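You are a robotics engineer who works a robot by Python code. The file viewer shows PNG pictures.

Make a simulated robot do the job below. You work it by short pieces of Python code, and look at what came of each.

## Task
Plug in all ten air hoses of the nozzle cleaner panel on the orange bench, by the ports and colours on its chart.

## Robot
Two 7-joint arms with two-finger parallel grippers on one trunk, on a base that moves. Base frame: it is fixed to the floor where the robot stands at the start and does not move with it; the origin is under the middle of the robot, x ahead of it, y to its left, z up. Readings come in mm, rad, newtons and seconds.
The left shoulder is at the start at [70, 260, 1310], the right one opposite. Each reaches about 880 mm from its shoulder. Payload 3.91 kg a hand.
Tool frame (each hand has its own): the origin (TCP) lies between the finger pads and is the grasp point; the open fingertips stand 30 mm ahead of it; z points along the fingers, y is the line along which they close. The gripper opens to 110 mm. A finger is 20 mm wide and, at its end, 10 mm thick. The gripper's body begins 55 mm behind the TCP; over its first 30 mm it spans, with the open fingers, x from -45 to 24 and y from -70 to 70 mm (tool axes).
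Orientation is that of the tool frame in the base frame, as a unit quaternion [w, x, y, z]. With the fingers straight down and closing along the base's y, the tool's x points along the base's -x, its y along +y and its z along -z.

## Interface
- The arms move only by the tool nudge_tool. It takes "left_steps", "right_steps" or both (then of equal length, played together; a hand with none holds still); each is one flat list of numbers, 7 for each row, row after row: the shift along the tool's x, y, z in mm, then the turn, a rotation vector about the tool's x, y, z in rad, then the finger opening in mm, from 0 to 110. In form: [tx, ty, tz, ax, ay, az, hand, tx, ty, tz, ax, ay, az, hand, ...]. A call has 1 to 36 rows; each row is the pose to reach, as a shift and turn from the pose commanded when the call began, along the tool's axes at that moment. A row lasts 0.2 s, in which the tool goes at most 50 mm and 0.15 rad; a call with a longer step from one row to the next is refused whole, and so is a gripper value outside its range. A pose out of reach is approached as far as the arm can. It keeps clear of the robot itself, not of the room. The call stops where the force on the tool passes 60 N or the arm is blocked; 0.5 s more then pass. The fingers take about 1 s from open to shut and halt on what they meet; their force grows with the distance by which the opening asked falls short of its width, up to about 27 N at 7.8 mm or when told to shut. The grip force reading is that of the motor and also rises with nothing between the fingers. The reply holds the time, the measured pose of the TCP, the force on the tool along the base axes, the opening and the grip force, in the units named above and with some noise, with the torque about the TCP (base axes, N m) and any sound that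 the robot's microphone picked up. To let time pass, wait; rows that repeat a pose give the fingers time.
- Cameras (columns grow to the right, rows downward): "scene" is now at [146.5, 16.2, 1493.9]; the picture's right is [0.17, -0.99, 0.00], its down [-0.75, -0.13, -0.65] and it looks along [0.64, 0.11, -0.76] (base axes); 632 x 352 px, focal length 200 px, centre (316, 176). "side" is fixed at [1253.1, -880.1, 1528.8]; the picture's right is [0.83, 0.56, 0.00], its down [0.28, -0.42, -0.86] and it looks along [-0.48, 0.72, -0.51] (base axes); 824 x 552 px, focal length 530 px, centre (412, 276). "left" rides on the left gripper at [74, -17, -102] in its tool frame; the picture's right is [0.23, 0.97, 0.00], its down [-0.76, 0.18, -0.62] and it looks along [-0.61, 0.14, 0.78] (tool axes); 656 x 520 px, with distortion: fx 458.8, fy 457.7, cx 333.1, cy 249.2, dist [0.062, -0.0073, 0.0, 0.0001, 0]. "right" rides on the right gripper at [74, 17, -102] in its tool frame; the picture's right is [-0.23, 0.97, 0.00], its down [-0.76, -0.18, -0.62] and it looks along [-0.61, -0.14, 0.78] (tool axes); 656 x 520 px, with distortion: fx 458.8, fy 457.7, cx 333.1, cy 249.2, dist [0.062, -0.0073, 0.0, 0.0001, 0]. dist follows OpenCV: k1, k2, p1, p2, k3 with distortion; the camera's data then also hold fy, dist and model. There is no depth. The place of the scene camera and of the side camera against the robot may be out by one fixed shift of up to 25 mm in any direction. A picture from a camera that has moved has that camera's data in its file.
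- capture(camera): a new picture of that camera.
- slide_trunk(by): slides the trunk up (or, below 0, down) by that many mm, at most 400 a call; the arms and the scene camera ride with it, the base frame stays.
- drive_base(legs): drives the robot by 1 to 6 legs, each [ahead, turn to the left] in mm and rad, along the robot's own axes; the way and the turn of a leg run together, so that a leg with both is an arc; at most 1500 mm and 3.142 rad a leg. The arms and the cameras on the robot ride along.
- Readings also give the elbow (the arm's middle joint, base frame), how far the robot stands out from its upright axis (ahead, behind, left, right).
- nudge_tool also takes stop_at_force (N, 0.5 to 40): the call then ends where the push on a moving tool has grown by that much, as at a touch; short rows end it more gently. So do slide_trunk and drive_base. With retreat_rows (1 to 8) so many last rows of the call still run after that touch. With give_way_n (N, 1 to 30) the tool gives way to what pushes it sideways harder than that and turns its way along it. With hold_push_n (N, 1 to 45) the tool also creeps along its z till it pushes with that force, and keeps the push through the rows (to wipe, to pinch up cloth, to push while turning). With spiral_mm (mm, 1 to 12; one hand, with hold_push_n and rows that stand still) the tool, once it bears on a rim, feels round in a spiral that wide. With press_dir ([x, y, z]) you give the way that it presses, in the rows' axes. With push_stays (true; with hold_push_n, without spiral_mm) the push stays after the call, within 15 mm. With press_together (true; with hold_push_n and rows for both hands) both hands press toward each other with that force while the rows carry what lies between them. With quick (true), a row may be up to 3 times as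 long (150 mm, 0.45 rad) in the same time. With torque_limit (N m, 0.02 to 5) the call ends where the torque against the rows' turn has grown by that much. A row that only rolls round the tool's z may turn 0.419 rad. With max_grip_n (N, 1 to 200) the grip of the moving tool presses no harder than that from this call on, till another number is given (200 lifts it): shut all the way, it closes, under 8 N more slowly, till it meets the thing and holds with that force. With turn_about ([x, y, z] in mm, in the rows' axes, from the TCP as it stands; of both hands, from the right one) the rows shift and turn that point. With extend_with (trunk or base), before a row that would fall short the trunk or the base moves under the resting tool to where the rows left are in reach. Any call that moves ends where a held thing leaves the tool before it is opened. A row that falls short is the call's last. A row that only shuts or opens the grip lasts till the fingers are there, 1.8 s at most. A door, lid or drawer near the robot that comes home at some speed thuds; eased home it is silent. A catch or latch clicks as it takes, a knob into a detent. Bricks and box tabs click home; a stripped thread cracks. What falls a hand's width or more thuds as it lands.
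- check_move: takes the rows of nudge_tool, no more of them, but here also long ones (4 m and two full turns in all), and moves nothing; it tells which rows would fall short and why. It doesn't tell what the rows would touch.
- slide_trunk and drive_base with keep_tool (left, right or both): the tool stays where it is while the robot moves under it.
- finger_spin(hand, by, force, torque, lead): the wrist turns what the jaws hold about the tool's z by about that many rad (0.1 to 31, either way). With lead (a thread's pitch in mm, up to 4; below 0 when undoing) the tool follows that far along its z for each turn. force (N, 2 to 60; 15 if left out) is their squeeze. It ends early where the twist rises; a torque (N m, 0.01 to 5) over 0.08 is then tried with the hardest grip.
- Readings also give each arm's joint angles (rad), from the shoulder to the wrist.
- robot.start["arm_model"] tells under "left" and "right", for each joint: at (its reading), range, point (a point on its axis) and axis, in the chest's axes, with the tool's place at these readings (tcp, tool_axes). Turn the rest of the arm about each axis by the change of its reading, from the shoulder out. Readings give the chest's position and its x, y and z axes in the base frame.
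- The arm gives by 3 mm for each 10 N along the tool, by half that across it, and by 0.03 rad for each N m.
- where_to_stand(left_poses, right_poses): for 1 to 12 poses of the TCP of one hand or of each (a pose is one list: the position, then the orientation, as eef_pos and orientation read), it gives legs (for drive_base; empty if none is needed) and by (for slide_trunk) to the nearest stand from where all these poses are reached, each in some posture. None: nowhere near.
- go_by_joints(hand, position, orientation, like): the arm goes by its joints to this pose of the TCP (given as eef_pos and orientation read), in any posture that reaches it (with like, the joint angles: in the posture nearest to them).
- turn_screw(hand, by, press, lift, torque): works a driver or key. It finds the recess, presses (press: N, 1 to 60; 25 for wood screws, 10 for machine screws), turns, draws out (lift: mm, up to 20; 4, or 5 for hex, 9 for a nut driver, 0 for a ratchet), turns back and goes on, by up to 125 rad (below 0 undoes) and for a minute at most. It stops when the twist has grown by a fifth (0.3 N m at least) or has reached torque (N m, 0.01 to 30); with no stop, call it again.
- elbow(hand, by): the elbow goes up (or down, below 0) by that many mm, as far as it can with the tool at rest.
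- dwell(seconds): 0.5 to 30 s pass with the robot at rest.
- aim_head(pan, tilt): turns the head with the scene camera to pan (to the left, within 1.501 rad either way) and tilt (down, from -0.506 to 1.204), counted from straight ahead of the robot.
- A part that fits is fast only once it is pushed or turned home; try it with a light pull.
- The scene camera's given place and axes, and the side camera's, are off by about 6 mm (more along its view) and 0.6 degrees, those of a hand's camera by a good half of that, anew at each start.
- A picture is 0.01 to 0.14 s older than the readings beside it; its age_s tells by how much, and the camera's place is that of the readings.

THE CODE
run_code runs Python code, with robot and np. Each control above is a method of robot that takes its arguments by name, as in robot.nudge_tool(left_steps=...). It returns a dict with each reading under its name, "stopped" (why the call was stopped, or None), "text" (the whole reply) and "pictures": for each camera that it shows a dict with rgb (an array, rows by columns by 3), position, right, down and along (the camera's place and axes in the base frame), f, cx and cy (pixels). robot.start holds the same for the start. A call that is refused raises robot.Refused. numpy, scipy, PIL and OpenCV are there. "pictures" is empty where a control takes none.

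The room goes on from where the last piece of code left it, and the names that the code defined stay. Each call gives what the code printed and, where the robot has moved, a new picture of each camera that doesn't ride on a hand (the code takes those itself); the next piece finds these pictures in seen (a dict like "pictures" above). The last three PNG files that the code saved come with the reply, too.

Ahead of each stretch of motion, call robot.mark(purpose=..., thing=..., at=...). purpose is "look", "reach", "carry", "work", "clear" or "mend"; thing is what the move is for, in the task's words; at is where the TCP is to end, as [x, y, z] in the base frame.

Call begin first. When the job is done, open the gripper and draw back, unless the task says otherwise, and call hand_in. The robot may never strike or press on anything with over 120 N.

Request:
begin()

```text
The code runs in /workdir/runs/start0.
time: 0.0
left_eef_pos: [585.4, 241.7, 1340.0]
left_orientation: [0.0, 0.0, 1.0, 0.0]
left_wrist_force: [0.4, 0.3, 0.4]
left_ft_torque: [0.0, 0.02, 0.03]
left_opening: 109.8
left_grip_force: 0.1
left_joint angles: [2.382, 0.202, -2.334, 1.175, -1.459, 0.925, 2.276]
left_elbow: [341.3, 315.4, 1570.2]
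right_eef_pos: [365.8, -123.2, 1353.8]
right_orientation: [0.001, 0.0, 1.0, 0.0]
right_wrist_force: [0.2, 0.2, 0.1]
right_ft_torque: [-0.01, 0.01, 0.04]
right_opening: 110.1
right_grip_force: 0.0
right_joint angles: [2.436, 0.367, -1.559, 2.04, -1.459, 0.866, -2.981]
right_elbow: [302.5, -366.1, 1587.0]
trunk travel left (down, up): [-820.0, 120.0]
robot x, y, heading: [3.1, 0.7, 0.003]
stands out: [639.0, 284.0, 397.0, 424.0]
chest position: [0.5, -0.2, 1309.7]
chest axes: [[1.0, 0.0, -0.0002], [0.0, 1.0, 0.0], [0.0002, 0.0, 1.0]]
head pan, tilt: [0.166, 0.862]
at 0 s; pictures: scene, side
```

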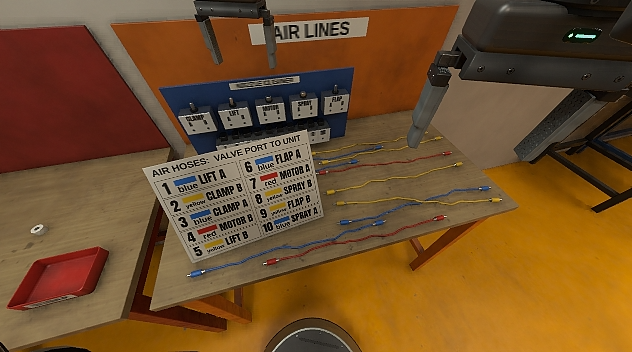

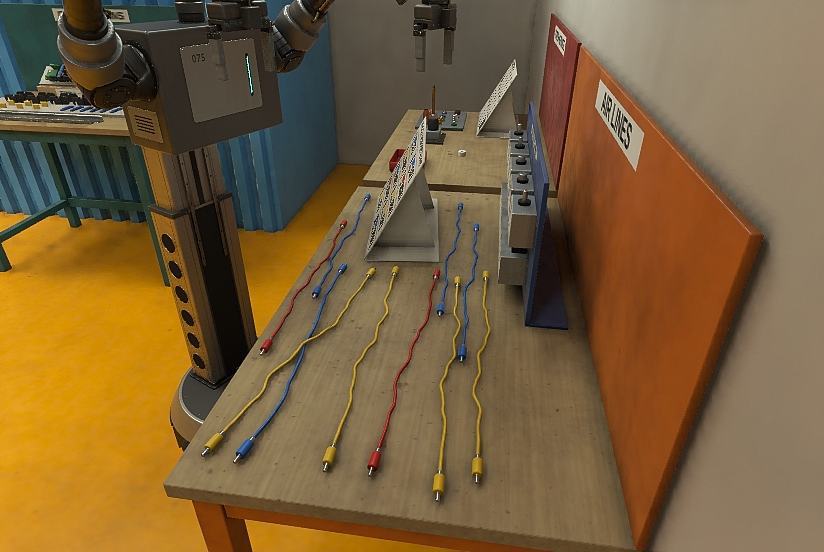

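```python
import cv2, json
from PIL import Image
print(robot.start.keys())
print({k:(v if k!='pictures' else list(v.keys())) for k,v in robot.start.items() if k not in ('text',)})
for c in ['scene','side']:
    p=robot.start['pictures'][c]
    print(c,{k:v for k,v in p.items() if k!='rgb'})
def save(img,name,scale=1,box=None):
    im=Image.fromarray(img)
    if box: im=im.crop(box)
    if scale!=1: im=im.resize((int(im.width*scale),int(im.height*scale)),Image.LANCZOS)
    im.save(name)
save(robot.start['pictures']['scene']['rgb'],'a.png',4,(130,50,400,290))
L=robot.capture(camera='left'); R=robot.capture(camera='right')
print(L.keys())
save(L['pictures']['left']['rgb'],'l.png',1.5)
save(R['pictures']['right']['rgb'],'r.png',1.5)
```

```text
dict_keys(['stopped', 'text', 'time', 'left_eef_pos', 'left_orientation', 'left_wrist_force', 'left_ft_torque', 'left_opening', 'left_grip_force', 'left_joint angles', 'left_elbow', 'right_eef_pos', 'right_orientation', 'right_wrist_force', 'right_ft_torque', 'right_opening', 'right_grip_force', 'right_joint angles', 'right_elbow', 'trunk travel left (down, up)', 'robot x, y, heading', 'stands out', 'chest position', 'chest axes', 'head pan, tilt', 'pictures', 'arm_model'])
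{'stopped': None, 'time': 0.0, 'left_eef_pos': [585.4, 241.7, 1340.0], 'left_orientation': [0.0, 0.0, 1.0, 0.0], 'left_wrist_force': [0.4, 0.3, 0.4], 'left_ft_torque': [0.0, 0.02, 0.03], 'left_opening': 109.8, 'left_grip_force': 0.1, 'left_joint angles': [2.382, 0.202, -2.334, 1.175, -1.459, 0.925, 2.276], 'left_elbow': [341.3, 315.4, 1570.2], 'right_eef_pos': [365.8, -123.2, 1353.8], 'right_orientation': [0.001, 0.0, 1.0, 0.0], 'right_wrist_force': [0.2, 0.2, 0.1], 'right_ft_torque': [-0.01, 0.01, 0.04], 'right_opening': 110.1, 'right_grip_force': 0.0, 'right_joint angles': [2.436, 0.367, -1.559, 2.04, -1.459, 0.866, -2.981], 'right_elbow': [302.5, -366.1, 1587.0], 'trunk travel left (down, up)': [-820.0, 120.0], 'robot x, y, heading': [3.1, 0.7, 0.003], 'stands out': [639.0, 284.0, 397.0, 424.0], 'chest position': [0.5, -0.2, 1309.7], 'chest axes': [[1.0, 0.0, -0.0002], [0.0, 1.0, 0.0], [0.0002, 0.0, 1.0]], 'head pan, tilt': [0.166, 0.862], 'pictures': ['scene', 'right', 'left', 'side'], 'arm_model': {'left': {'at': [2.38307, 0.20228, -2.33298, 1.17461, -1.45997, 0.92485, 2.27504], 'range': [[-1.15192, 2.96706], [-0.40143, 2.56563], [-2.56563, 2.56563], [0.03491, 2.51327], [-1.46608, 1.46608], [-2.00713, 2.00713], [-3.00197, 3.00197]], 'point': [[69.8, 187.8, 0.1], [69.8, 260.1, 0.1], [146.3, 282.9, 80.8], [343.3, 314.2, 257.7], [544.5, 194.7, 267.1], [584.6, 241.9, 220.5], [584.6, 241.8, 165.5]], 'axis': [[0.0, -1.0, 0.0], [-0.726, 0.0, 0.6877], [-0.6737, -0.2009, -0.7112], [0.4298, 0.6764, -0.5982], [-0.3896, -0.4588, -0.7986], [-0.762, 0.6475, -0.0002], [-0.0002, 0.0001, 1.0]], 'slides': [False, False, False, False, False, False, False], 'tcp': [584.6, 241.8, 30.5], 'tool_axes': [[-1.0, 0.0, -0.0002], [0.0, 1.0, -0.0001], [0.0002, -0.0001, -1.0]]}, 'right': {'at': [2.43613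, 0.36722, -1.55858, 2.04099, -1.45997, 0.86499, -2.98102], 'range': [[-1.15192, 2.96706], [-0.40143, 2.56563], [-2.56563, 2.56563], [0.03491, 2.51327], [-1.46608, 1.46608], [-2.00713, 2.00713], [-3.00197, 3.00197]], 'point': [[69.8, -187.8, 0.1], [69.8, -260.2, 0.1], [138.5, -300.9, 80.8], [305.7, -367.1, 277.7], [308.1, -133.1, 284.8], [366.4, -123.7, 234.5], [366.3, -123.6, 179.5]], 'axis': [[0.0, -1.0, 0.0], [0.7614, 0.0, -0.6483], [0.6051, -0.3591, 0.7106], [-0.7642, -0.0114, 0.6449], [0.6406, 0.1028, 0.761], [-0.1591, 0.9873, 0.0006], [-0.0003, 0.0005, -1.0]], 'slides': [False, False, False, False, False, False, False], 'tcp': [366.3, -123.6, 44.5], 'tool_axes': [[-1.0, 0.0009, 0.0003], [0.0009, 1.0, 0.0005], [-0.0003, 0.0005, -1.0]]}}}
scene {'position': array([ 146.5,   16.2, 1493.9]), 'right': array([ 0.1659, -0.9861,  0.    ]), 'down': array([-0.7486, -0.1259, -0.6509]), 'along': array([ 0.6419,  0.108 , -0.7592]), 'f': 200.2, 'cx': 316.0, 'cy': 176.0, 'age_s': 0.021}
side {'position': array([1253.1, -880.1, 1528.8]), 'right': array([0.8317, 0.5553, 0.    ]), 'down': array([ 0.2824, -0.4229, -0.8611]), 'along': array([-0.4781,  0.7161, -0.5085]), 'f': 529.5, 'cx': 412.0, 'cy': 276.0, 'age_s': 0.091}
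dict_keys(['stopped', 'text', 'taken', 'pictures'])
at 0 s; pictures: a.png, l.png, r.png
```

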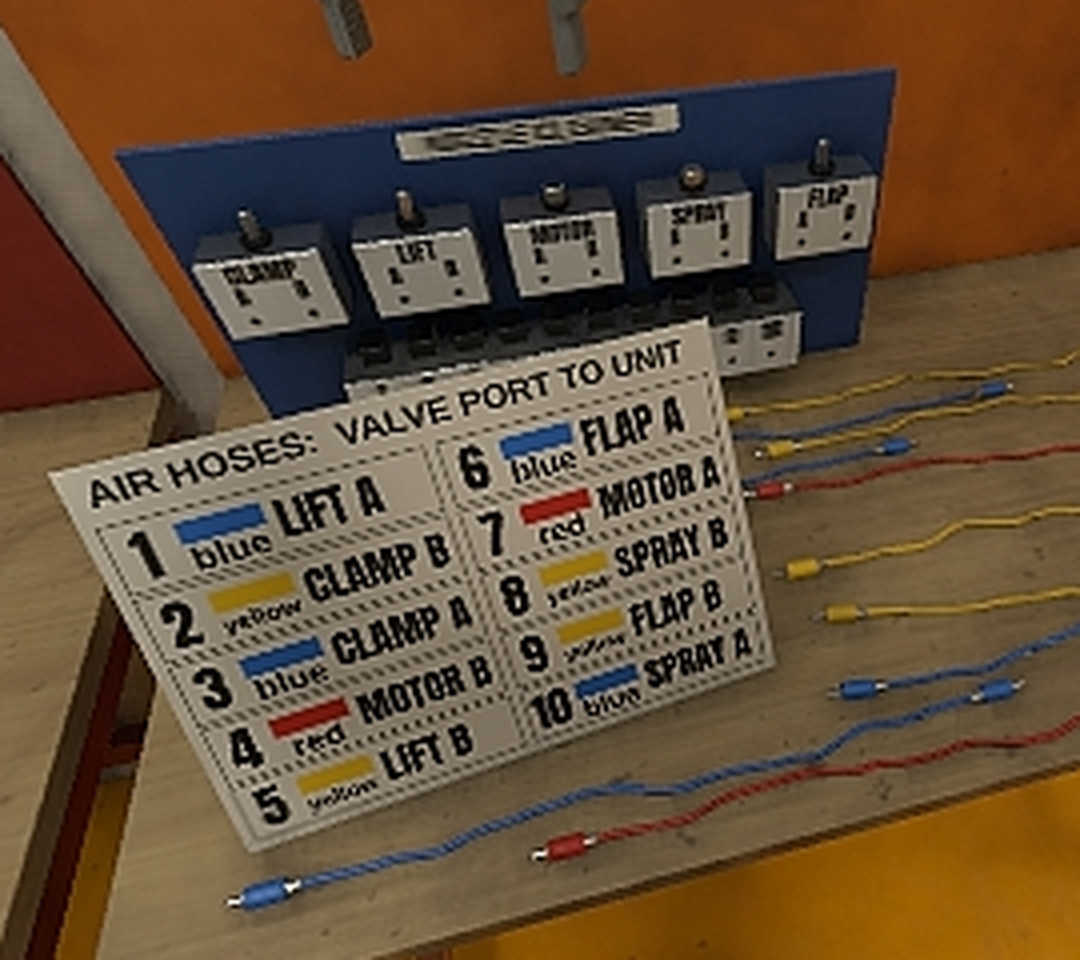

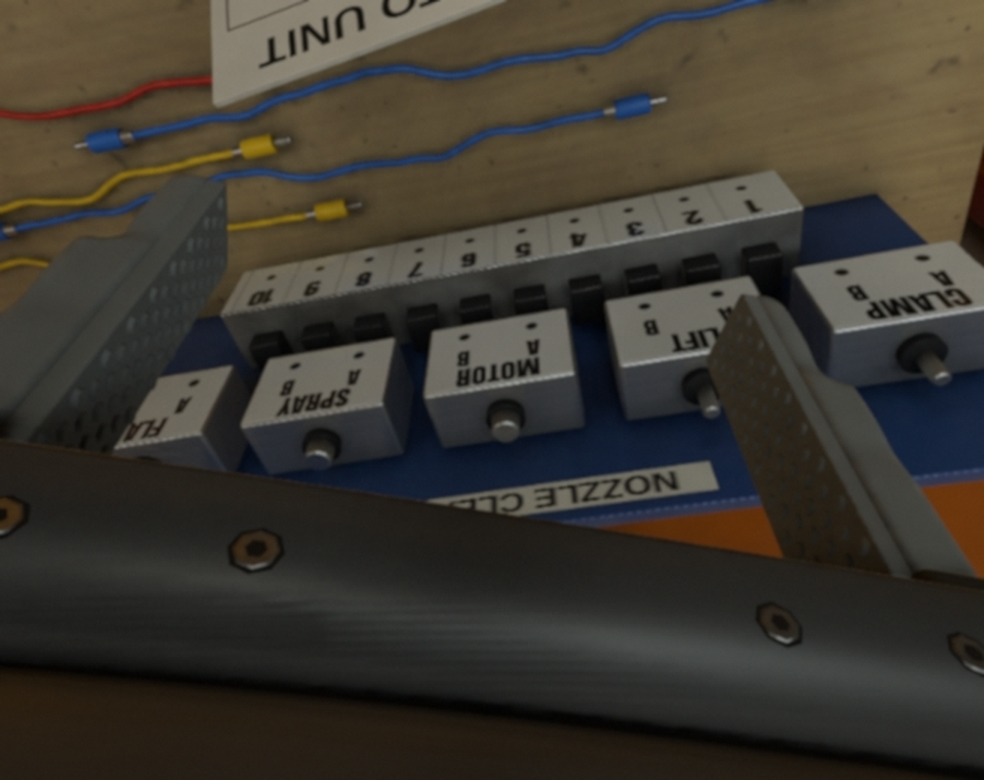

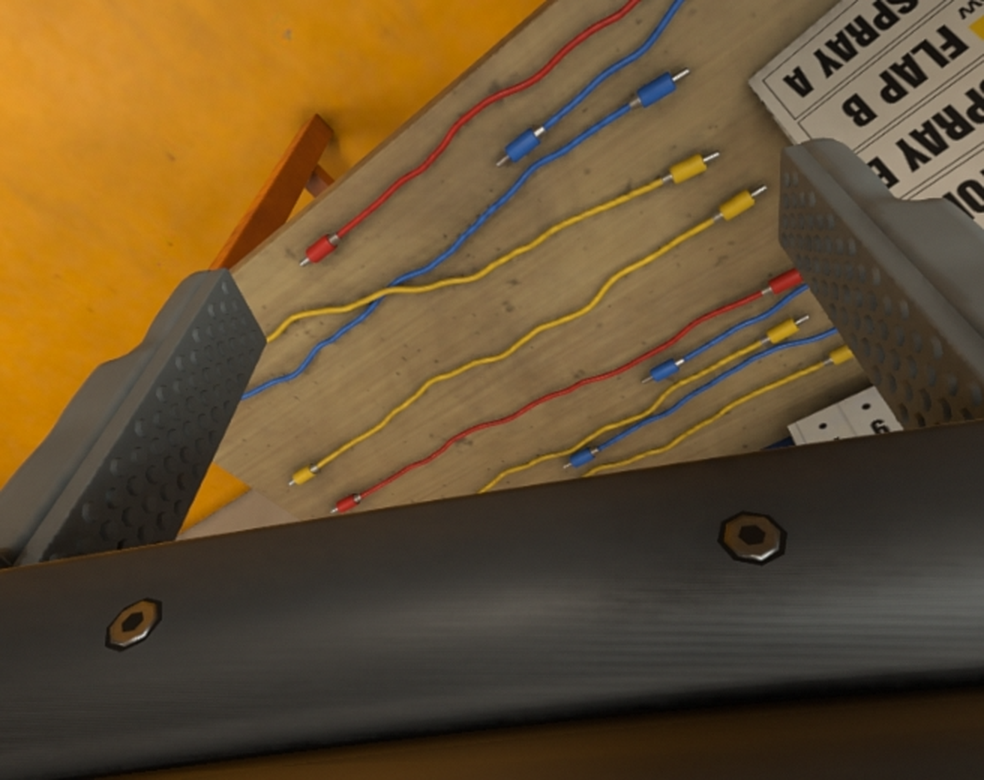

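```python
for nm,D in (('left',L),('right',R)):
    p=D['pictures'][nm]
    print(nm,{k:v for k,v in p.items() if k!='rgb'})
print(L['text'])
save(robot.start['pictures']['side']['rgb'],'a.png',3,(340,40,640,380))
save(robot.start['pictures']['side']['rgb'],'b.png',3,(170,180,520,520))
save(robot.start['pictures']['scene']['rgb'],'c.png',3,(130,50,530,320))
```

```text
left {'position': array([ 510.8,  224.1, 1441. ]), 'right': array([-2.266e-01,  9.740e-01, -1.000e-04]), 'down': array([0.7621, 0.1773, 0.6227]), 'along': array([ 0.6065,  0.141 , -0.7825]), 'f': 458.8, 'cx': 333.1, 'cy': 249.2, 'fy': 457.7, 'dist': array([ 0.062 , -0.0073,  0.    ,  0.0001,  0.    ]), 'model': 'radial', 'age_s': 0.044}
right {'position': array([ 293.4, -106.8, 1456.3]), 'right': array([0.2275, 0.9738, 0.002 ]), 'down': array([ 0.762 , -0.1794,  0.6222]), 'along': array([ 0.6062, -0.1401, -0.7829]), 'f': 458.8, 'cx': 333.1, 'cy': 249.2, 'fy': 457.7, 'dist': array([ 0.062 , -0.0073,  0.    ,  0.0001,  0.    ]), 'model': 'radial', 'age_s': 0.037}
taken
at 0 s; pictures: a.png, b.png, c.png
```

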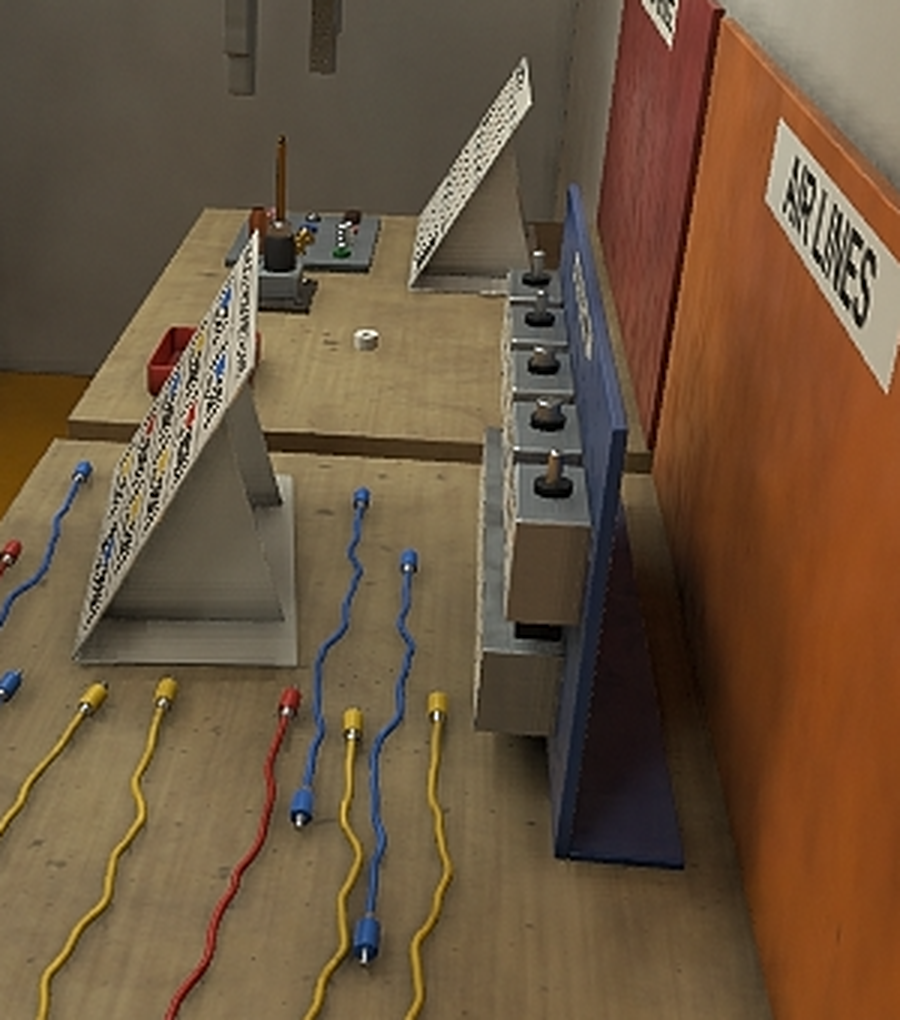

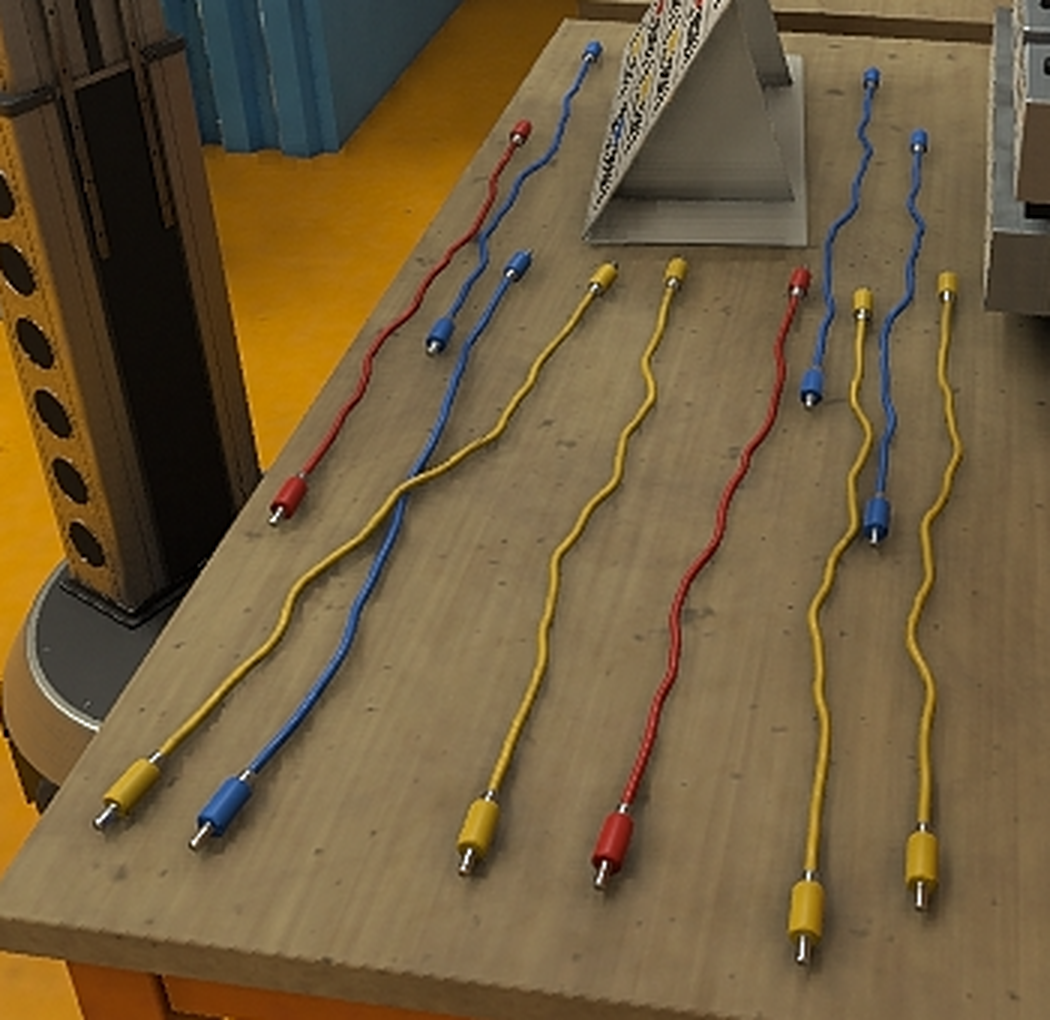

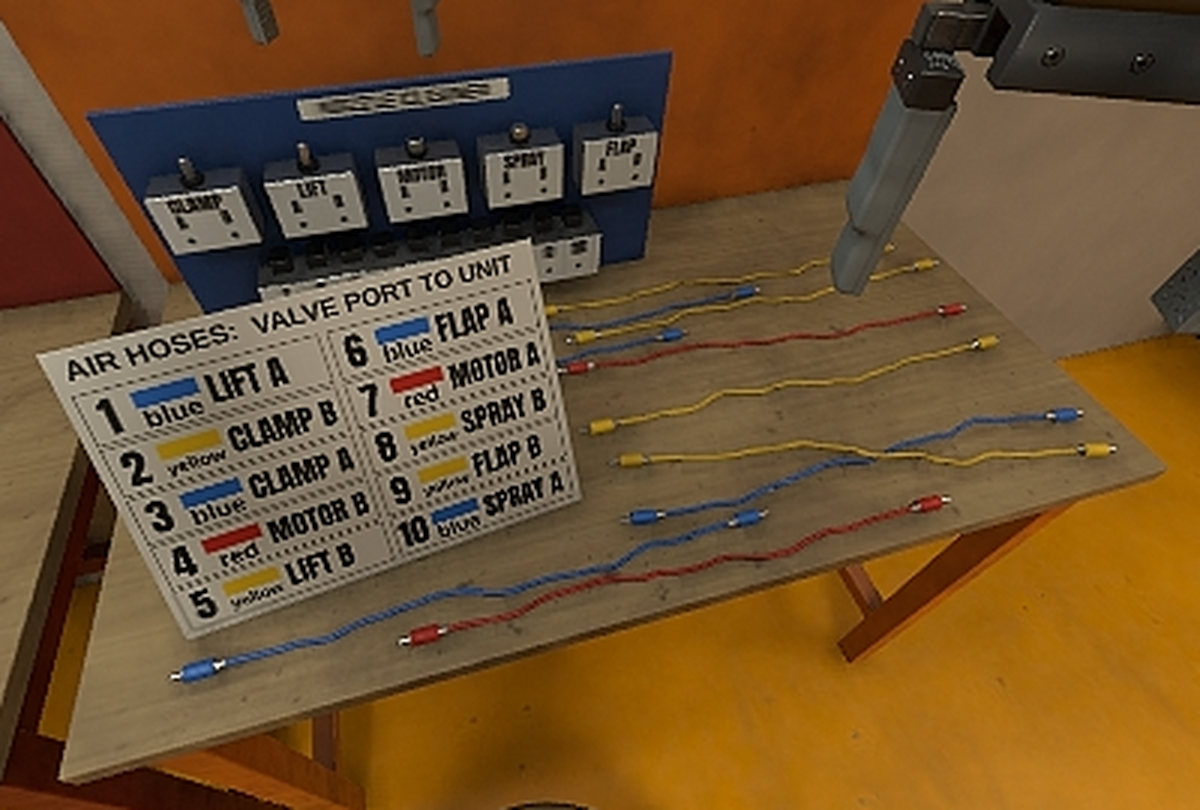

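```python
from scipy.spatial.transform import Rotation as Rot
from scipy.optimize import least_squares
def camR(p):
    M=np.array([p['right'],p['down'],p['along']],float)
    U,_,Vt=np.linalg.svd(M); return U@Vt
def Kd(p):
    K=np.array([[p['f'],0,p['cx']],[0,p.get('fy',p['f']),p['cy']],[0,0,1.]])
    d=np.array(p.get('dist',np.zeros(5)),float)
    return K,d
def ray(p,u,v):
    K,d=Kd(p)
    x=cv2.undistortPoints(np.array([[[u,v]]],float),K,d).ravel()
    r=camR(p).T@np.array([x[0],x[1],1.]); return np.array(p['position'],float),r/np.linalg.norm(r)
def proj(p,X):
    X=np.atleast_2d(np.array(X,float)); K,d=Kd(p)
    Y=(X-p['position'])@camR(p).T
    uv,_=cv2.projectPoints(Y,np.zeros(3),np.zeros(3),K,d); return uv.reshape(-1,2)
def tri(obs):
    A=np.zeros((3,3));b=np.zeros(3);rs=[]
    for p,u,v in obs:
        o,r=ray(p,u,v);M=np.eye(3)-np.outer(r,r);A+=M;b+=M@o;rs.append((o,M))
    X=np.linalg.solve(A,b)
    return X,[round(float(np.linalg.norm(M@(X-o))),1) for o,M in rs]
def onz(p,u,v,z):
    o,r=ray(p,u,v);return o+r*(z-o[2])/r[2]
np.set_printoptions(precision=1,suppress=True,linewidth=150)
SC=robot.start['pictures']['scene'];SD=robot.start['pictures']['side'];L0=L['pictures']['left'];R0=R['pictures']['right']
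sc=lambda x,y:(SC,130+x/3-.33,50+y/3-.33)
sb=lambda x,y:(SD,170+x/3-.33,180+y/3-.33)
sa=lambda x,y:(SD,340+x/3-.33,40+y/3-.33)
l0=lambda x,y:(L0,x/1.5-.17,y/1.5-.17)
r0=lambda x,y:(R0,x/1.5-.17,y/1.5-.17)
pts={
'red1 R':[sc(930,503),sb(289,496),r0(321,249)],
'blue1 R':[sc(747,518),sb(440,333),r0(522,145)],
'blue2 L':[sc(645,517),sb(518,265),r0(656,89)],
'yel1 L':[sc(630,461),sb(604,277),r0(688,168)],
'yel2 L':[sc(601,427),sb(676,270),r0(737,205)],
'yel2 R':[sc(986,343),sb(479,826),r0(303,476)],
'red2 R':[sc(950,310),sb(613,842),r0(346,504)],
'blue3 R':[sc(672,335),sb(812,384),r0(664,370),l0(104,140)],
'yel3 L':[sc(580,337),sb(863,301),r0(783,330),l0(258,147)],
'blue4 R':[sc(747,292),sb(877,516),r0(582,458)],
'blue4 L':[sb(919,140),l0(632,105)],
'yel4 L':[sb(948,284),l0(330,210)],
'blue1 L':[sc(199,671),sb(593,50)],
'red1 L':[sc(425,635),sb(521,130)],
'chart TR':[sc(530,238),sa(256,232),l0(216,106)],
'chart BR':[sc(581,497),sa(74,660),r0(749,79)],
'panel TR':[sc(672,52),sa(612,429)],
'panel TL':[sc(87,114),sa(568,185)],
'panel BR':[sc(644,258),sa(556,857)],
'p10':[sc(579,264),l0(273,277),r0(823,426)],
'clampA':[sc(192,242),l0(922,258)],
'clampB':[sc(232,234),l0(841,272)],
'motorA':[sc(409,210),l0(531,325)],
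'flapA':[sc(601,182),l0(194,383)],
'table FR':[sc(1166,469),(SD,164,485)],
'table FL':[sc(59,780),sb(565,19)],
}
for k,o in pts.items(): print(k,*tri(o))
```

```text
red1 R [ 553.5 -344.4  878.6] [2.5, 4.7, 7.1]
blue1 R [ 499.1 -139.3  880. ] [1.2, 5.0, 5.7]
blue2 L [480.6 -26.1 880.9] [1.0, 4.4, 4.9]
yel1 L [551.8  -3.6 881.3] [1.6, 3.7, 4.0]
yel2 L [595.1  36.4 882.8] [2.0, 3.7, 3.9]
yel2 R [ 837.  -482.1  877.7] [3.4, 2.2, 5.6]
red2 R [ 899.9 -450.5  876.6] [1.6, 3.0, 4.3]
blue3 R [775.2 -41.2 880.5] [1.7, 6.4, 2.4, 7.6]
yel3 L [749.   81.3 882.3] [5.9, 7.0, 1.2, 8.4]
blue4 R [ 884.5 -149.1  880.4] [3.1, 2.9, 4.8]
blue4 L [650.6 359.2 888.3] [5.9, 5.9]
yel4 L [793.5 137.7 884.7] [5.5, 5.5]
blue1 L [245.6 374.8 883.1] [3.7, 3.7]
red1 L [312.9 175.3 882.2] [3.4, 3.4]
chart TR [ 595.2  137.7 1199.9] [40.9, 31.4, 15.5]
chart BR [493.6  46.9 876.3] [2.5, 6.0, 3.5]
panel TR [ 947.5    8.1 1190.8] [3.2, 3.2]
panel TL [ 669.2  598.5 1195.1] [5.5, 5.5]
panel BR [948.5   8.4 874. ] [2.8, 2.8]
p10 [845.7 105.3 931.1] [1.8, 1.2, 2.7]
clampA [ 659.9  539.2 1052.4] [8.6, 8.6]
clampB [ 675.7  492.2 1059.2] [9.7, 9.7]
motorA [ 756.8  305.7 1062.3] [3.4, 3.4]
flapA [ 868.8   81.3 1054.7] [0.9, 0.9]
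table FR [ 660.  -652.8  862.9] [0.5, 0.5]
table FL [146.2 450.8 873.4] [4.4, 4.4]
at 0 s; pictures: none, as the robot has not moved
```

```python
def avgcap(c,n=6):
    ps=[robot.capture(camera=c)['pictures'][c] for _ in range(n)]
    p=dict(ps[0]); p['rgb']=np.clip(np.mean([q['rgb'].astype(float) for q in ps],0)+.5,0,255).astype(np.uint8)
    for k in ('position','right','down','along'): p[k]=np.mean([q[k] for q in ps],0)
    p['spread']=np.std([q['position'] for q in ps],0)
    return p
import time
t=time.time()
L0=avgcap('left');R0=avgcap('right');SD=avgcap('side');SC=avgcap('scene')
print(time.time()-t)
for p in (L0,R0,SD,SC): print(p['position'],p['spread'])
save(SD['rgb'],'a.png',2.5,(0,0,480,470))
save(L0['rgb'],'b.png',2.5,(60,0,656,380))
save(SD['rgb'],'c.png',5,(350,100,580,340))
```

```text
17.9419367313385
[ 510.8  224.1 1441. ] [0. 0. 0.]
[ 293.4 -106.8 1456.3] [0. 0. 0.]
[1253.1 -880.1 1528.8] [0. 0. 0.]
[ 146.5   16.2 1493.9] [0. 0. 0.]
at 0 s; pictures: a.png, b.png, c.png
```

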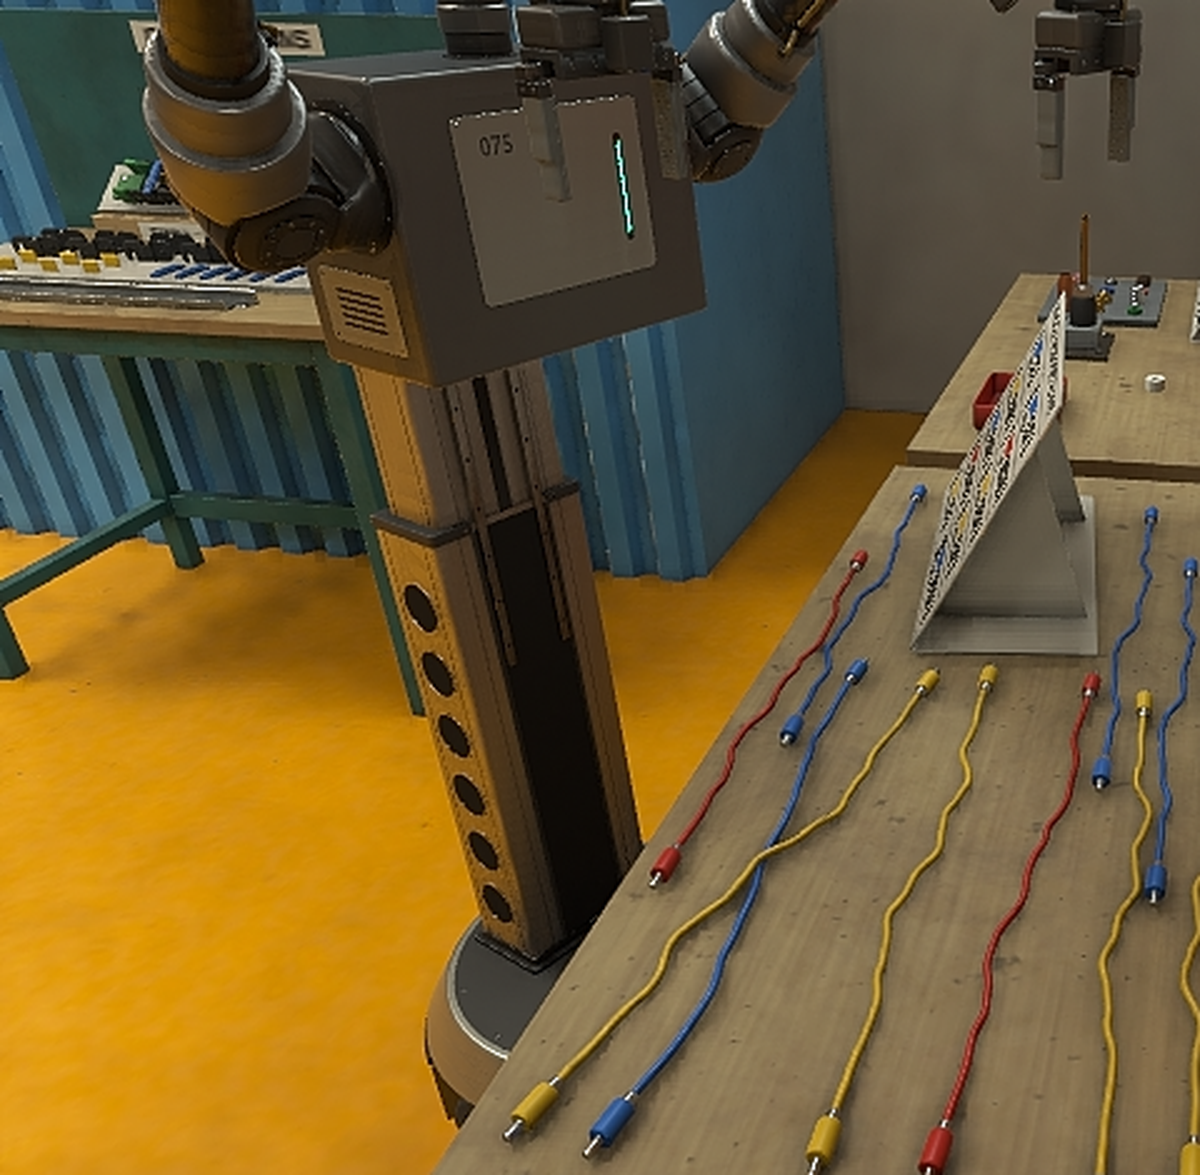

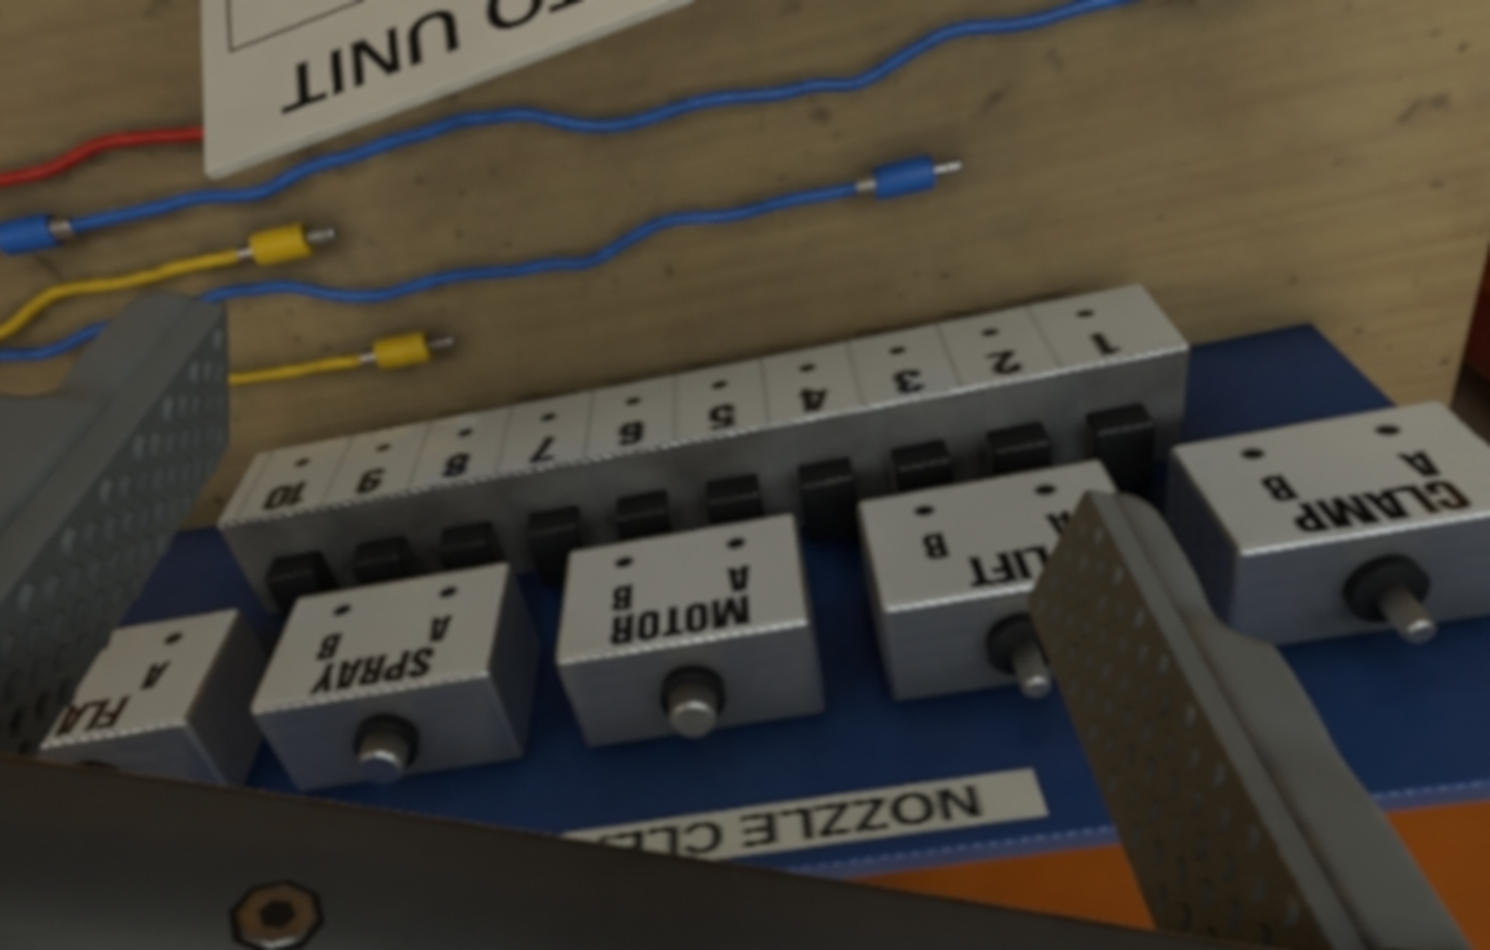

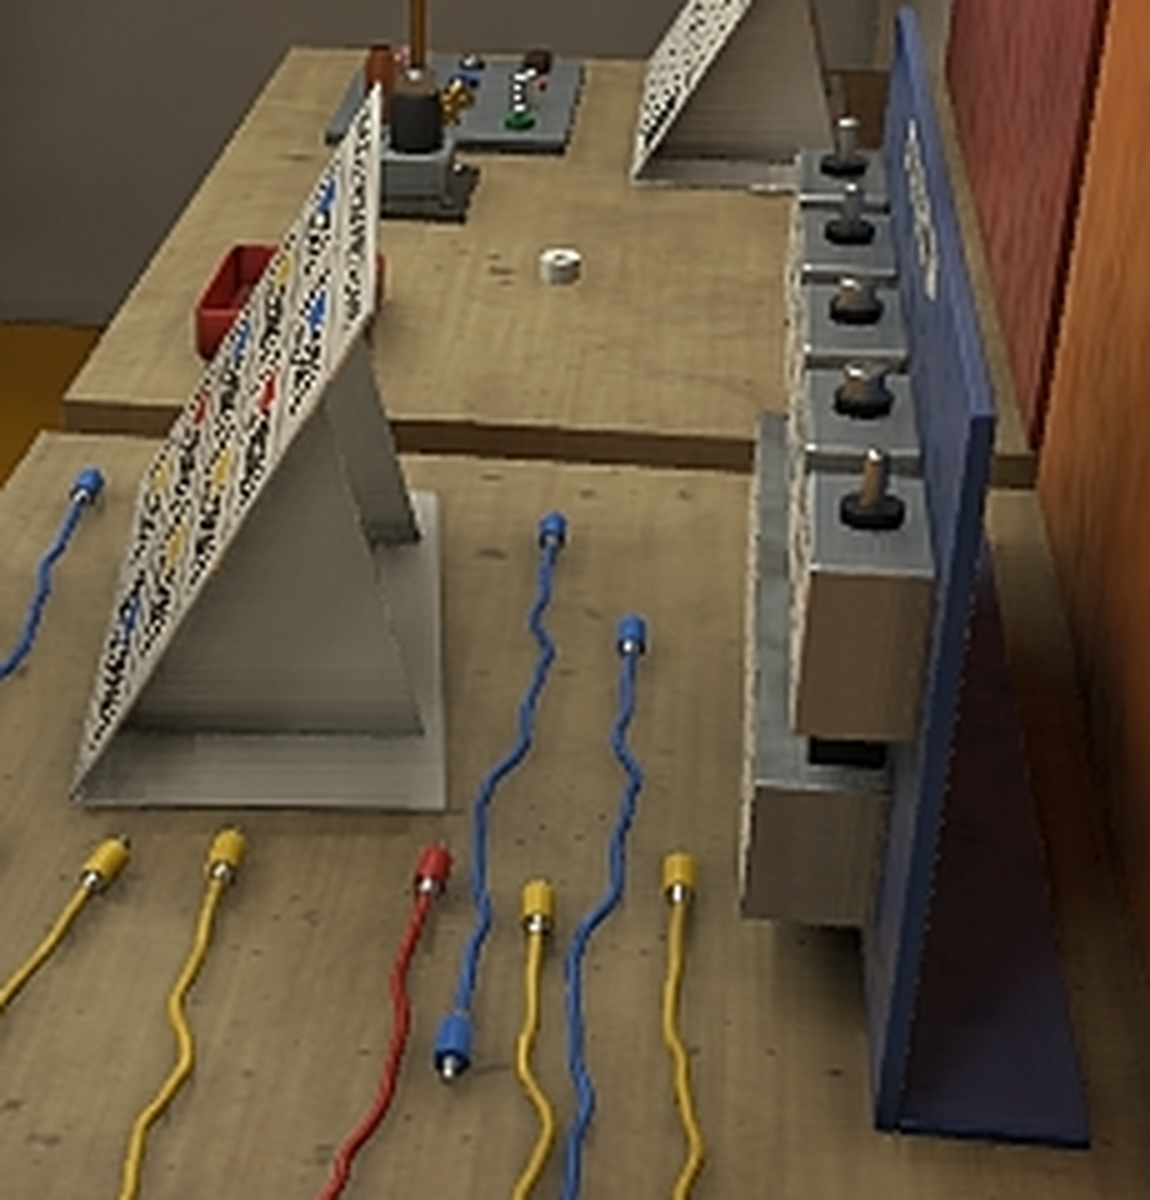

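```python
s5=lambda x,y:(SD,350+x/5-.4,100+y/5-.4)
l2=lambda x,y:(L0,60+x/2.5-.3,y/2.5-.3)
th=np.radians(25.3)
def setB(th):
    global B
    B=np.array([[np.cos(th),np.sin(th),0],[-np.sin(th),np.cos(th),0],[0,0,1]])
setB(th)
tb=lambda X:np.array(X)@B.T
fb=lambda X:np.array(X)@B
for k,o in {'chart TR':[sc(530,238),s5(373,314),l2(210,178)],'chart TL':[sc(37,354),s5(377,88)],'chart BR':[sc(581,497),s5(73,798),r0(749,79)],
 'vblock TR':[sc(602,236),s5(750,785),l2(221,525)],'vblock TL':[s5(762,413),l2(1187,345)],'vblock BR':[sc(599,273),s5(741,912),l2(262,453),r0(789,425)],
 'motor TR':[sc(464,167),l2(557,662)],'clamp TR':[sc(241,184),l2(1241,552)]}.items():
    X,e=tri(o);print(k,tb(X),e)
for k,o in pts.items(): print(k,tb(tri(o)[0]))
for nm,q in {'base BRback':s5(445,808),'base BLback':s5(438,493),'strut R':s5(420,735),'strut L':s5(418,543),'chart BL':sc(190,637),'blue3 L':s5(552,527),'tableBackL':s5(1035,490)}.items(): print(nm,tb(onz(*q,874)))
def onu(p,u,v,U):
    o,r=ray(p,u,v);o=tb(o);r=tb(r);return o+r*(U-o[0])/r[0]
for i,(x,y) in enumerate([(1085,314),(990,332),(897,350),(807,368),(719,385),(632,401),(547,417),(465,432),(383,447),(302,462)]): print(i+1,onu(*l2(x,y),808))
for i,(x,y) in enumerate([(1387,430),(1252,454),(1045,490),(924,511),(736,543),(625,562),(448,592),(342,610),(173,638)]): print(i+1,onu(*l2(x,y),818))
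# legs
print('leg foot R',tb(onz(*sc(848,660),0)))
```

```text
chart TR [ 618.8 -154.6 1135.3] [1.1, 8.0, 7.6]
chart TL [ 563.3  261.9 1138.3] [6.4, 6.4]
chart BR [ 465.8 -168.4  877.5] [2.5, 5.8, 3.4]
vblock TR [ 803.1 -296.9  980.2] [1.5, 6.7, 7.2]
vblock TL [804.1 143.7 987.6] [4.2, 4.2]
vblock BR [ 803.2 -294.9  913.9] [2.5, 5.4, 6.1, 2.2]
motor TR [ 828.8 -122.4 1101.4] [2.4, 2.4]
clamp TR [ 813.8  124.3 1125.2] [6.1, 6.1]
red1 R [ 353.2 -547.9  878.6]
blue1 R [ 391.7 -339.2  880. ]
blue2 L [ 423.4 -229.   880.9]
yel1 L [ 497.3 -239.1  881.3]
yel2 L [ 553.6 -221.4  882.8]
yel2 R [ 550.7 -793.5  877.7]
red2 R [ 621.  -791.8  876.6]
blue3 R [ 683.2 -368.6  880.5]
yel3 L [ 711.9 -246.6  882.3]
blue4 R [ 735.9 -512.8  880.4]
blue4 L [741.7  46.7 888.3]
yel4 L [ 776.2 -214.6  884.7]
blue1 L [382.2 233.9 883.1]
red1 L [357.8  24.8 882.2]
chart TR [ 597.  -129.9 1199.9]
chart BR [ 466.3 -168.5  876.3]
panel TR [ 860.1 -397.6 1190.8]
panel TL [ 860.8  255.1 1195.1]
panel BR [ 861.1 -397.8  874. ]
p10 [ 809.6 -266.2  931.1]
clampA [ 827.   205.5 1052.4]
clampB [ 821.3  156.2 1059.2]
motorA [ 814.9  -47.  1062.3]
flapA [ 820.3 -297.8 1054.7]
table FR [ 317.7 -872.2  862.9]
table FL [324.8 345.1 873.4]
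base BRback [ 650.5 -151.   874. ]
base BLback [602.3 267.5 874. ]
strut R [628.9 -72.4 874. ]
strut L [598.7 184.8 874. ]
chart BL [425.4 252.3 874. ]
blue3 L [679.2 222.3 874. ]
tableBackL [985.1 329.4 874. ]
1 [808.  115.9 942.8]
2 [808.   74.2 941.5]
3 [808.   31.9 940.6]
4 [808.  -10.3 940.6]
5 [808.  -52.6 940.1]
6 [808.  -95.4 938.9]
7 [ 808.  -138.1  938.3]
8 [ 808.  -180.2  937.4]
9 [ 808.  -223.   936.7]
10 [ 808.  -265.9  936.3]
1 [ 818.   190.3 1062.1]
2 [ 818.   144.6 1061.9]
3 [ 818.    70.3 1061.1]
4 [ 818.    24.3 1060.7]
5 [ 818.   -50.5 1059.6]
6 [ 818.   -96.5 1059.1]
7 [ 818.  -172.3 1058.3]
8 [ 818.  -219.  1057.8]
9 [ 818.  -295.3 1056.7]
leg foot R [ 355.6 -811.1    0. ]
at 0 s; pictures: none, as the robot has not moved
```

```python
AM=robot.start['arm_model']
def rodr(a,t):
    K=np.array([[0,-a[2],a[1]],[a[2],0,-a[0]],[-a[1],a[0],0]]);return np.eye(3)+np.sin(t)*K+(1-np.cos(t))*K@K
MD={}
for h in ('left','right'):
    m=AM[h];ax=np.array(m['axis']);ax/=np.linalg.norm(ax,axis=1)[:,None]
    T=np.array(m['tool_axes']).T;U,_,Vt=np.linalg.svd(T)
    MD[h]=dict(at=np.array(m['at']),rng=np.array(m['range']),pt=np.array(m['point']),ax=ax,tcp=np.array(m['tcp']),R=U@Vt)
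def fk(h,q):
    m=MD[h];Rr=np.eye(3);t=np.zeros(3);P=[];A=[]
    for i in range(7):
        P.append(Rr@m['pt'][i]+t);A.append(Rr@m['ax'][i])
        Ri=rodr(m['ax'][i],q[i]-m['at'][i]);t=Rr@(m['pt'][i]-Ri@m['pt'][i])+t;Rr=Rr@Ri
    return Rr@m['tcp']+t,Rr@m['R'],np.array(P),np.array(A)
def ik(h,p,Rt,q0,it=60,margin=0.02):
    m=MD[h];q=np.array(q0,float);lo=m['rng'][:,0]+margin;hi=m['rng'][:,1]-margin
    for k in range(it):
        x,Rr,P,A=fk(h,q)
        e=np.r_[(p-x)/300,cv2.Rodrigues(Rt@Rr.T)[0].ravel()]
        if np.linalg.norm(e)<5e-4: return q,True
        J=np.vstack([np.cross(A,x-P).T/300,A.T])
        w=np.ones(7)
        for _ in range(3):
            Jw=J*w;dq=w*(Jw.T@np.linalg.solve(Jw@Jw.T+1e-3*np.eye(6),e))
            bad=((q+dq>hi)&(q>=hi-1e-6))|((q+dq<lo)&(q<=lo+1e-6))
            if not bad.any():break
            w[bad]=0
        s=np.abs(dq).max()
        if s>.4:dq*=.4/s
        q=np.clip(q+dq,lo,hi)
    return q,False
def toolR(yaw,tilt,roll=0):
    # in bench axes; yaw = plug heading (0 = into the panel, + to the left); tilt from straight down toward the plug tip
    d=np.array([np.cos(yaw),np.sin(yaw),0]);up=np.array([0,0,1.])
    z=np.sin(tilt)*d-np.cos(tilt)*up;x=-np.cos(tilt)*d-np.sin(tilt)*up
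    return rodr(d,roll)@np.c_[x,np.cross(z,x),z]
rng=np.random.default_rng(0)
def sols(h,pb,Rb,stand,n=25):
    u,v,hd,z=stand;Rz=rodr([0,0,1],hd);o=np.array([u,v,z]);m=MD[h];out=[]
    for i in range(n):
        q,ok=ik(h,Rz.T@(pb-o),Rz.T@Rb,rng.uniform(m['rng'][:,0],m['rng'][:,1]))
        if ok:
            P=fk(h,q)[2]@Rz.T+o;out.append((q,P))
    return out
for h in MD: print(h,fk(h,np.zeros(7))[0],fk(h,np.zeros(7))[1],fk(h,np.zeros(7))[2],fk(h,np.zeros(7))[3])
np.set_printoptions(precision=2)
T=np.radians(25)
def tcpfor(pc,Rb,d=26): return np.array(pc,float)-d*Rb[:,2]
st=(200,-280,0,1350)
for h,pc,yaw in [('left',(790,116,937),0),('left',(790,-138,937),0),('right',(790,-266,937),0),('right',(776,-215,880),1.57),('left',(553,-221,880),1.57),('right',(700,-750,880),-1.57),('left',(600,-450,880),-1.57)]:
    Rb=toolR(yaw,T);S=sols(h,tcpfor(pc,Rb),Rb,st)
    print(h,pc,yaw,len(S))
    for q,P in sorted(S,key=lambda s:s[1][3][2])[::max(1,len(S)//5)]: print('   ',q,P[3].round(),P[4].round())
```

```text
left [  69.8  260.1 -877.9] [[-1. -0.  0.]
 [-0.  1. -0.]
 [-0. -0. -1.]] [[  69.8  187.8    0.1]
 [  69.8  260.1    0.1]
 [  69.8  260.1 -113.4]
 [ 100.8  260.1 -378.2]
 [  69.8  260.1 -610.4]
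 [  69.7  260.  -687.9]
 [  69.8  260.1 -742.9]] [[ 0. -1.  0.]
 [ 1.  0.  0.]
 [-0.  0.  1.]
 [ 0. -1.  0.]
 [ 1.  0.  0.]
 [ 0. -1.  0.]
 [-0.  0.  1.]]
right [  70.  -260.4 -877.9] [[-1.  0.  0.]
 [ 0.  1. -0.]
 [-0. -0. -1.]] [[  69.8 -187.8    0.1]
 [  69.8 -260.2    0.1]
 [  69.8 -260.1 -113.4]
 [ 100.8 -260.1 -378.3]
 [  69.9 -260.2 -610.3]
 [  69.9 -260.2 -687.9]
 [  69.9 -260.3 -742.9]] [[ 0. -1.  0.]
 [-1.  0. -0.]
 [ 0. -0. -1.]
 [-0. -1.  0.]
 [-1. -0. -0.]
 [ 0. -1.  0.]
 [ 0. -0. -1.]]
left (790, 116, 937) 0 6
    [ 0.89  0.91 -1.    1.62 -1.16 -0.61  1.96] [ 478.  262. 1204.] [ 687.  157. 1198.]
    [ 1.24 -0.34  1.54  1.59  1.31 -0.72 -2.71] [ 618. -116. 1232.] [ 716.   95. 1205.]
    [ 1.4   0.94 -1.86  1.67 -0.81 -0.41  2.19] [ 513.  268. 1301.] [ 685.  141. 1205.]
    [ 1.52 -0.26  2.03  1.64  1.01 -0.51 -2.92] [ 641.  -91. 1317.] [ 704.  108. 1210.]
    [ 1.59 -0.22  2.16  1.66  0.91 -0.46 -2.98] [ 645.  -77. 1340.] [ 700.  110. 1210.]
    [ 1.76  0.76 -2.53  1.7  -0.45 -0.3   2.42] [ 556.  228. 1378.] [ 683.  131. 1207.]
left (790, -138, 937) 0 7
    [ 0.61  0.12 -0.91  1.59  1.45 -1.78 -0.55] [ 501.    1. 1050.] [ 647. -178. 1091.]
    [ 1.2   0.38 -1.47  1.61 -1.33 -0.75  2.66] [ 608.   93. 1221.] [ 717. -114. 1204.]
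    [ 1.27  0.38 -1.59  1.62 -1.26 -0.69  2.71] [ 616.   92. 1242.] [ 714. -117. 1206.]
    [ 1.36  0.37 -1.74  1.64 -1.17 -0.63  2.77] [ 624.   88. 1268.] [ 711. -121. 1208.]
    [ 1.36  0.37 -1.76  1.64 -1.17 -0.62  2.77] [ 625.   88. 1269.] [ 710. -122. 1208.]
    [ 1.39  0.36 -1.8   1.64 -1.14 -0.61  2.79] [ 627.   85. 1277.] [ 709. -123. 1208.]
    [ 1.42  0.35 -1.85  1.65 -1.11 -0.59  2.81] [ 630.   83. 1286.] [ 708. -124. 1208.]
right (790, -266, 937) 0 13
    [ 0.56 -0.11 -0.74  1.47 -0.01 -1.64  0.75] [ 487. -477. 1045.] [ 650. -319. 1104.]
    [ 0.57 -0.13 -0.61  1.44 -0.52 -1.64  1.14] [ 492. -472. 1050.] [ 671. -336. 1114.]
    [ 0.61 -0.16 -0.52  1.37 -0.96 -1.63  1.5 ] [ 505. -464. 1062.] [ 695. -343. 1126.]
    [ 0.64 -0.27 -0.91  1.23  1.44 -1.57 -0.5 ] [ 499. -415. 1074.] [ 637. -229. 1104.]
    [ 0.64 -0.27 -0.9   1.23  1.44 -1.57 -0.5 ] [ 499. -415. 1074.] [ 637. -228. 1104.]
    [ 1.37 -0.05 -1.78  1.3  -1.22 -0.57  2.89] [ 637. -492. 1269.] [ 708. -276. 1209.]
    [ 1.75 -0.32 -2.55  1.43 -0.66 -0.13 -2.9 ] [ 622. -404. 1386.] [ 675. -264. 1207.]
right (776, -215, 880) 1.57 7
    [ 0.66 -0.35  0.1   0.9  -0.96 -1.45 -0.48] [ 512. -414. 1086.] [ 740. -372. 1055.]
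    [ 0.67 -0.34  0.09  0.88 -1.   -1.44 -0.44] [ 515. -417. 1088.] [ 743. -374. 1056.]
    [ 1.06 -0.04 -1.19  0.79 -1.17 -0.28  0.57] [ 604. -495. 1177.] [ 787. -354. 1136.]
    [ 1.08 -0.04 -1.23  0.8  -1.15 -0.24  0.59] [ 606. -496. 1180.] [ 786. -352. 1138.]
    [ 1.08 -0.04 -1.26  0.81 -1.14 -0.22  0.61] [ 607. -497. 1182.] [ 785. -351. 1139.]
    [ 1.24 -0.02 -1.72  0.93 -0.91  0.09  0.92] [ 626. -503. 1223.] [ 770. -335. 1147.]
    [ 1.39 -0.05 -2.13  1.02 -0.59  0.27  1.24] [ 637. -494. 1266.] [ 756. -332. 1146.]
left (553, -221, 880) 1.57 2
    [ 1.5  -0.38 -2.34  1.65 -1.23  0.07 -1.12] [ 610. -181. 1305.] [ 548. -343. 1147.]
    [ 1.5  -0.38 -2.34  1.65 -1.23  0.07 -1.12] [ 610. -181. 1305.] [ 548. -343. 1147.]
right (700, -750, 880) -1.57 10
    [ 0.3   0.3   0.13  1.58 -0.61 -1.89  1.94] [ 406. -656. 1015.] [ 631. -693. 1065.]
    [ 0.36  0.22  0.31  1.52 -1.04 -1.94  2.19] [ 426. -632. 1016.] [ 641. -709. 1068.]
    [ 0.36  0.54 -0.49  1.57  0.71 -1.9   1.18] [ 411. -721. 1048.] [ 632. -644. 1041.]
    [ 0.93 -0.36  1.19  1.47  1.24 -0.34 -0.84] [ 569. -433. 1142.] [ 719. -612. 1135.]
    [ 1.29  0.74 -1.83  1.43 -1.4  -0.47 -2.36] [ 556. -772. 1258.] [ 725. -652. 1149.]
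left (600, -450, 880) -1.57 6
    [ 0.73 -0.16 -1.06  1.31 -1.33 -0.8   0.95] [ 527. -106. 1085.] [ 645. -306. 1111.]
    [ 0.94 -0.11 -1.42  1.37 -1.14 -0.54  1.16] [ 574.  -91. 1134.] [ 636. -316. 1129.]
    [ 0.96 -0.11 -1.45  1.37 -1.12 -0.52  1.18] [ 578.  -90. 1140.] [ 635. -317. 1131.]
    [ 0.99 -0.1  -1.49  1.38 -1.09 -0.49  1.2 ] [ 582.  -90. 1146.] [ 634. -318. 1132.]
    [ 1.04 -0.11 -1.59  1.39 -1.03 -0.44  1.26] [ 592.  -91. 1162.] [ 631. -320. 1135.]
    [ 1.57 -0.38 -2.47  1.5  -0.26 -0.09  1.9 ] [ 614. -178. 1326.] [ 606. -328. 1147.]
at 0 s; pictures: none, as the robot has not moved
```

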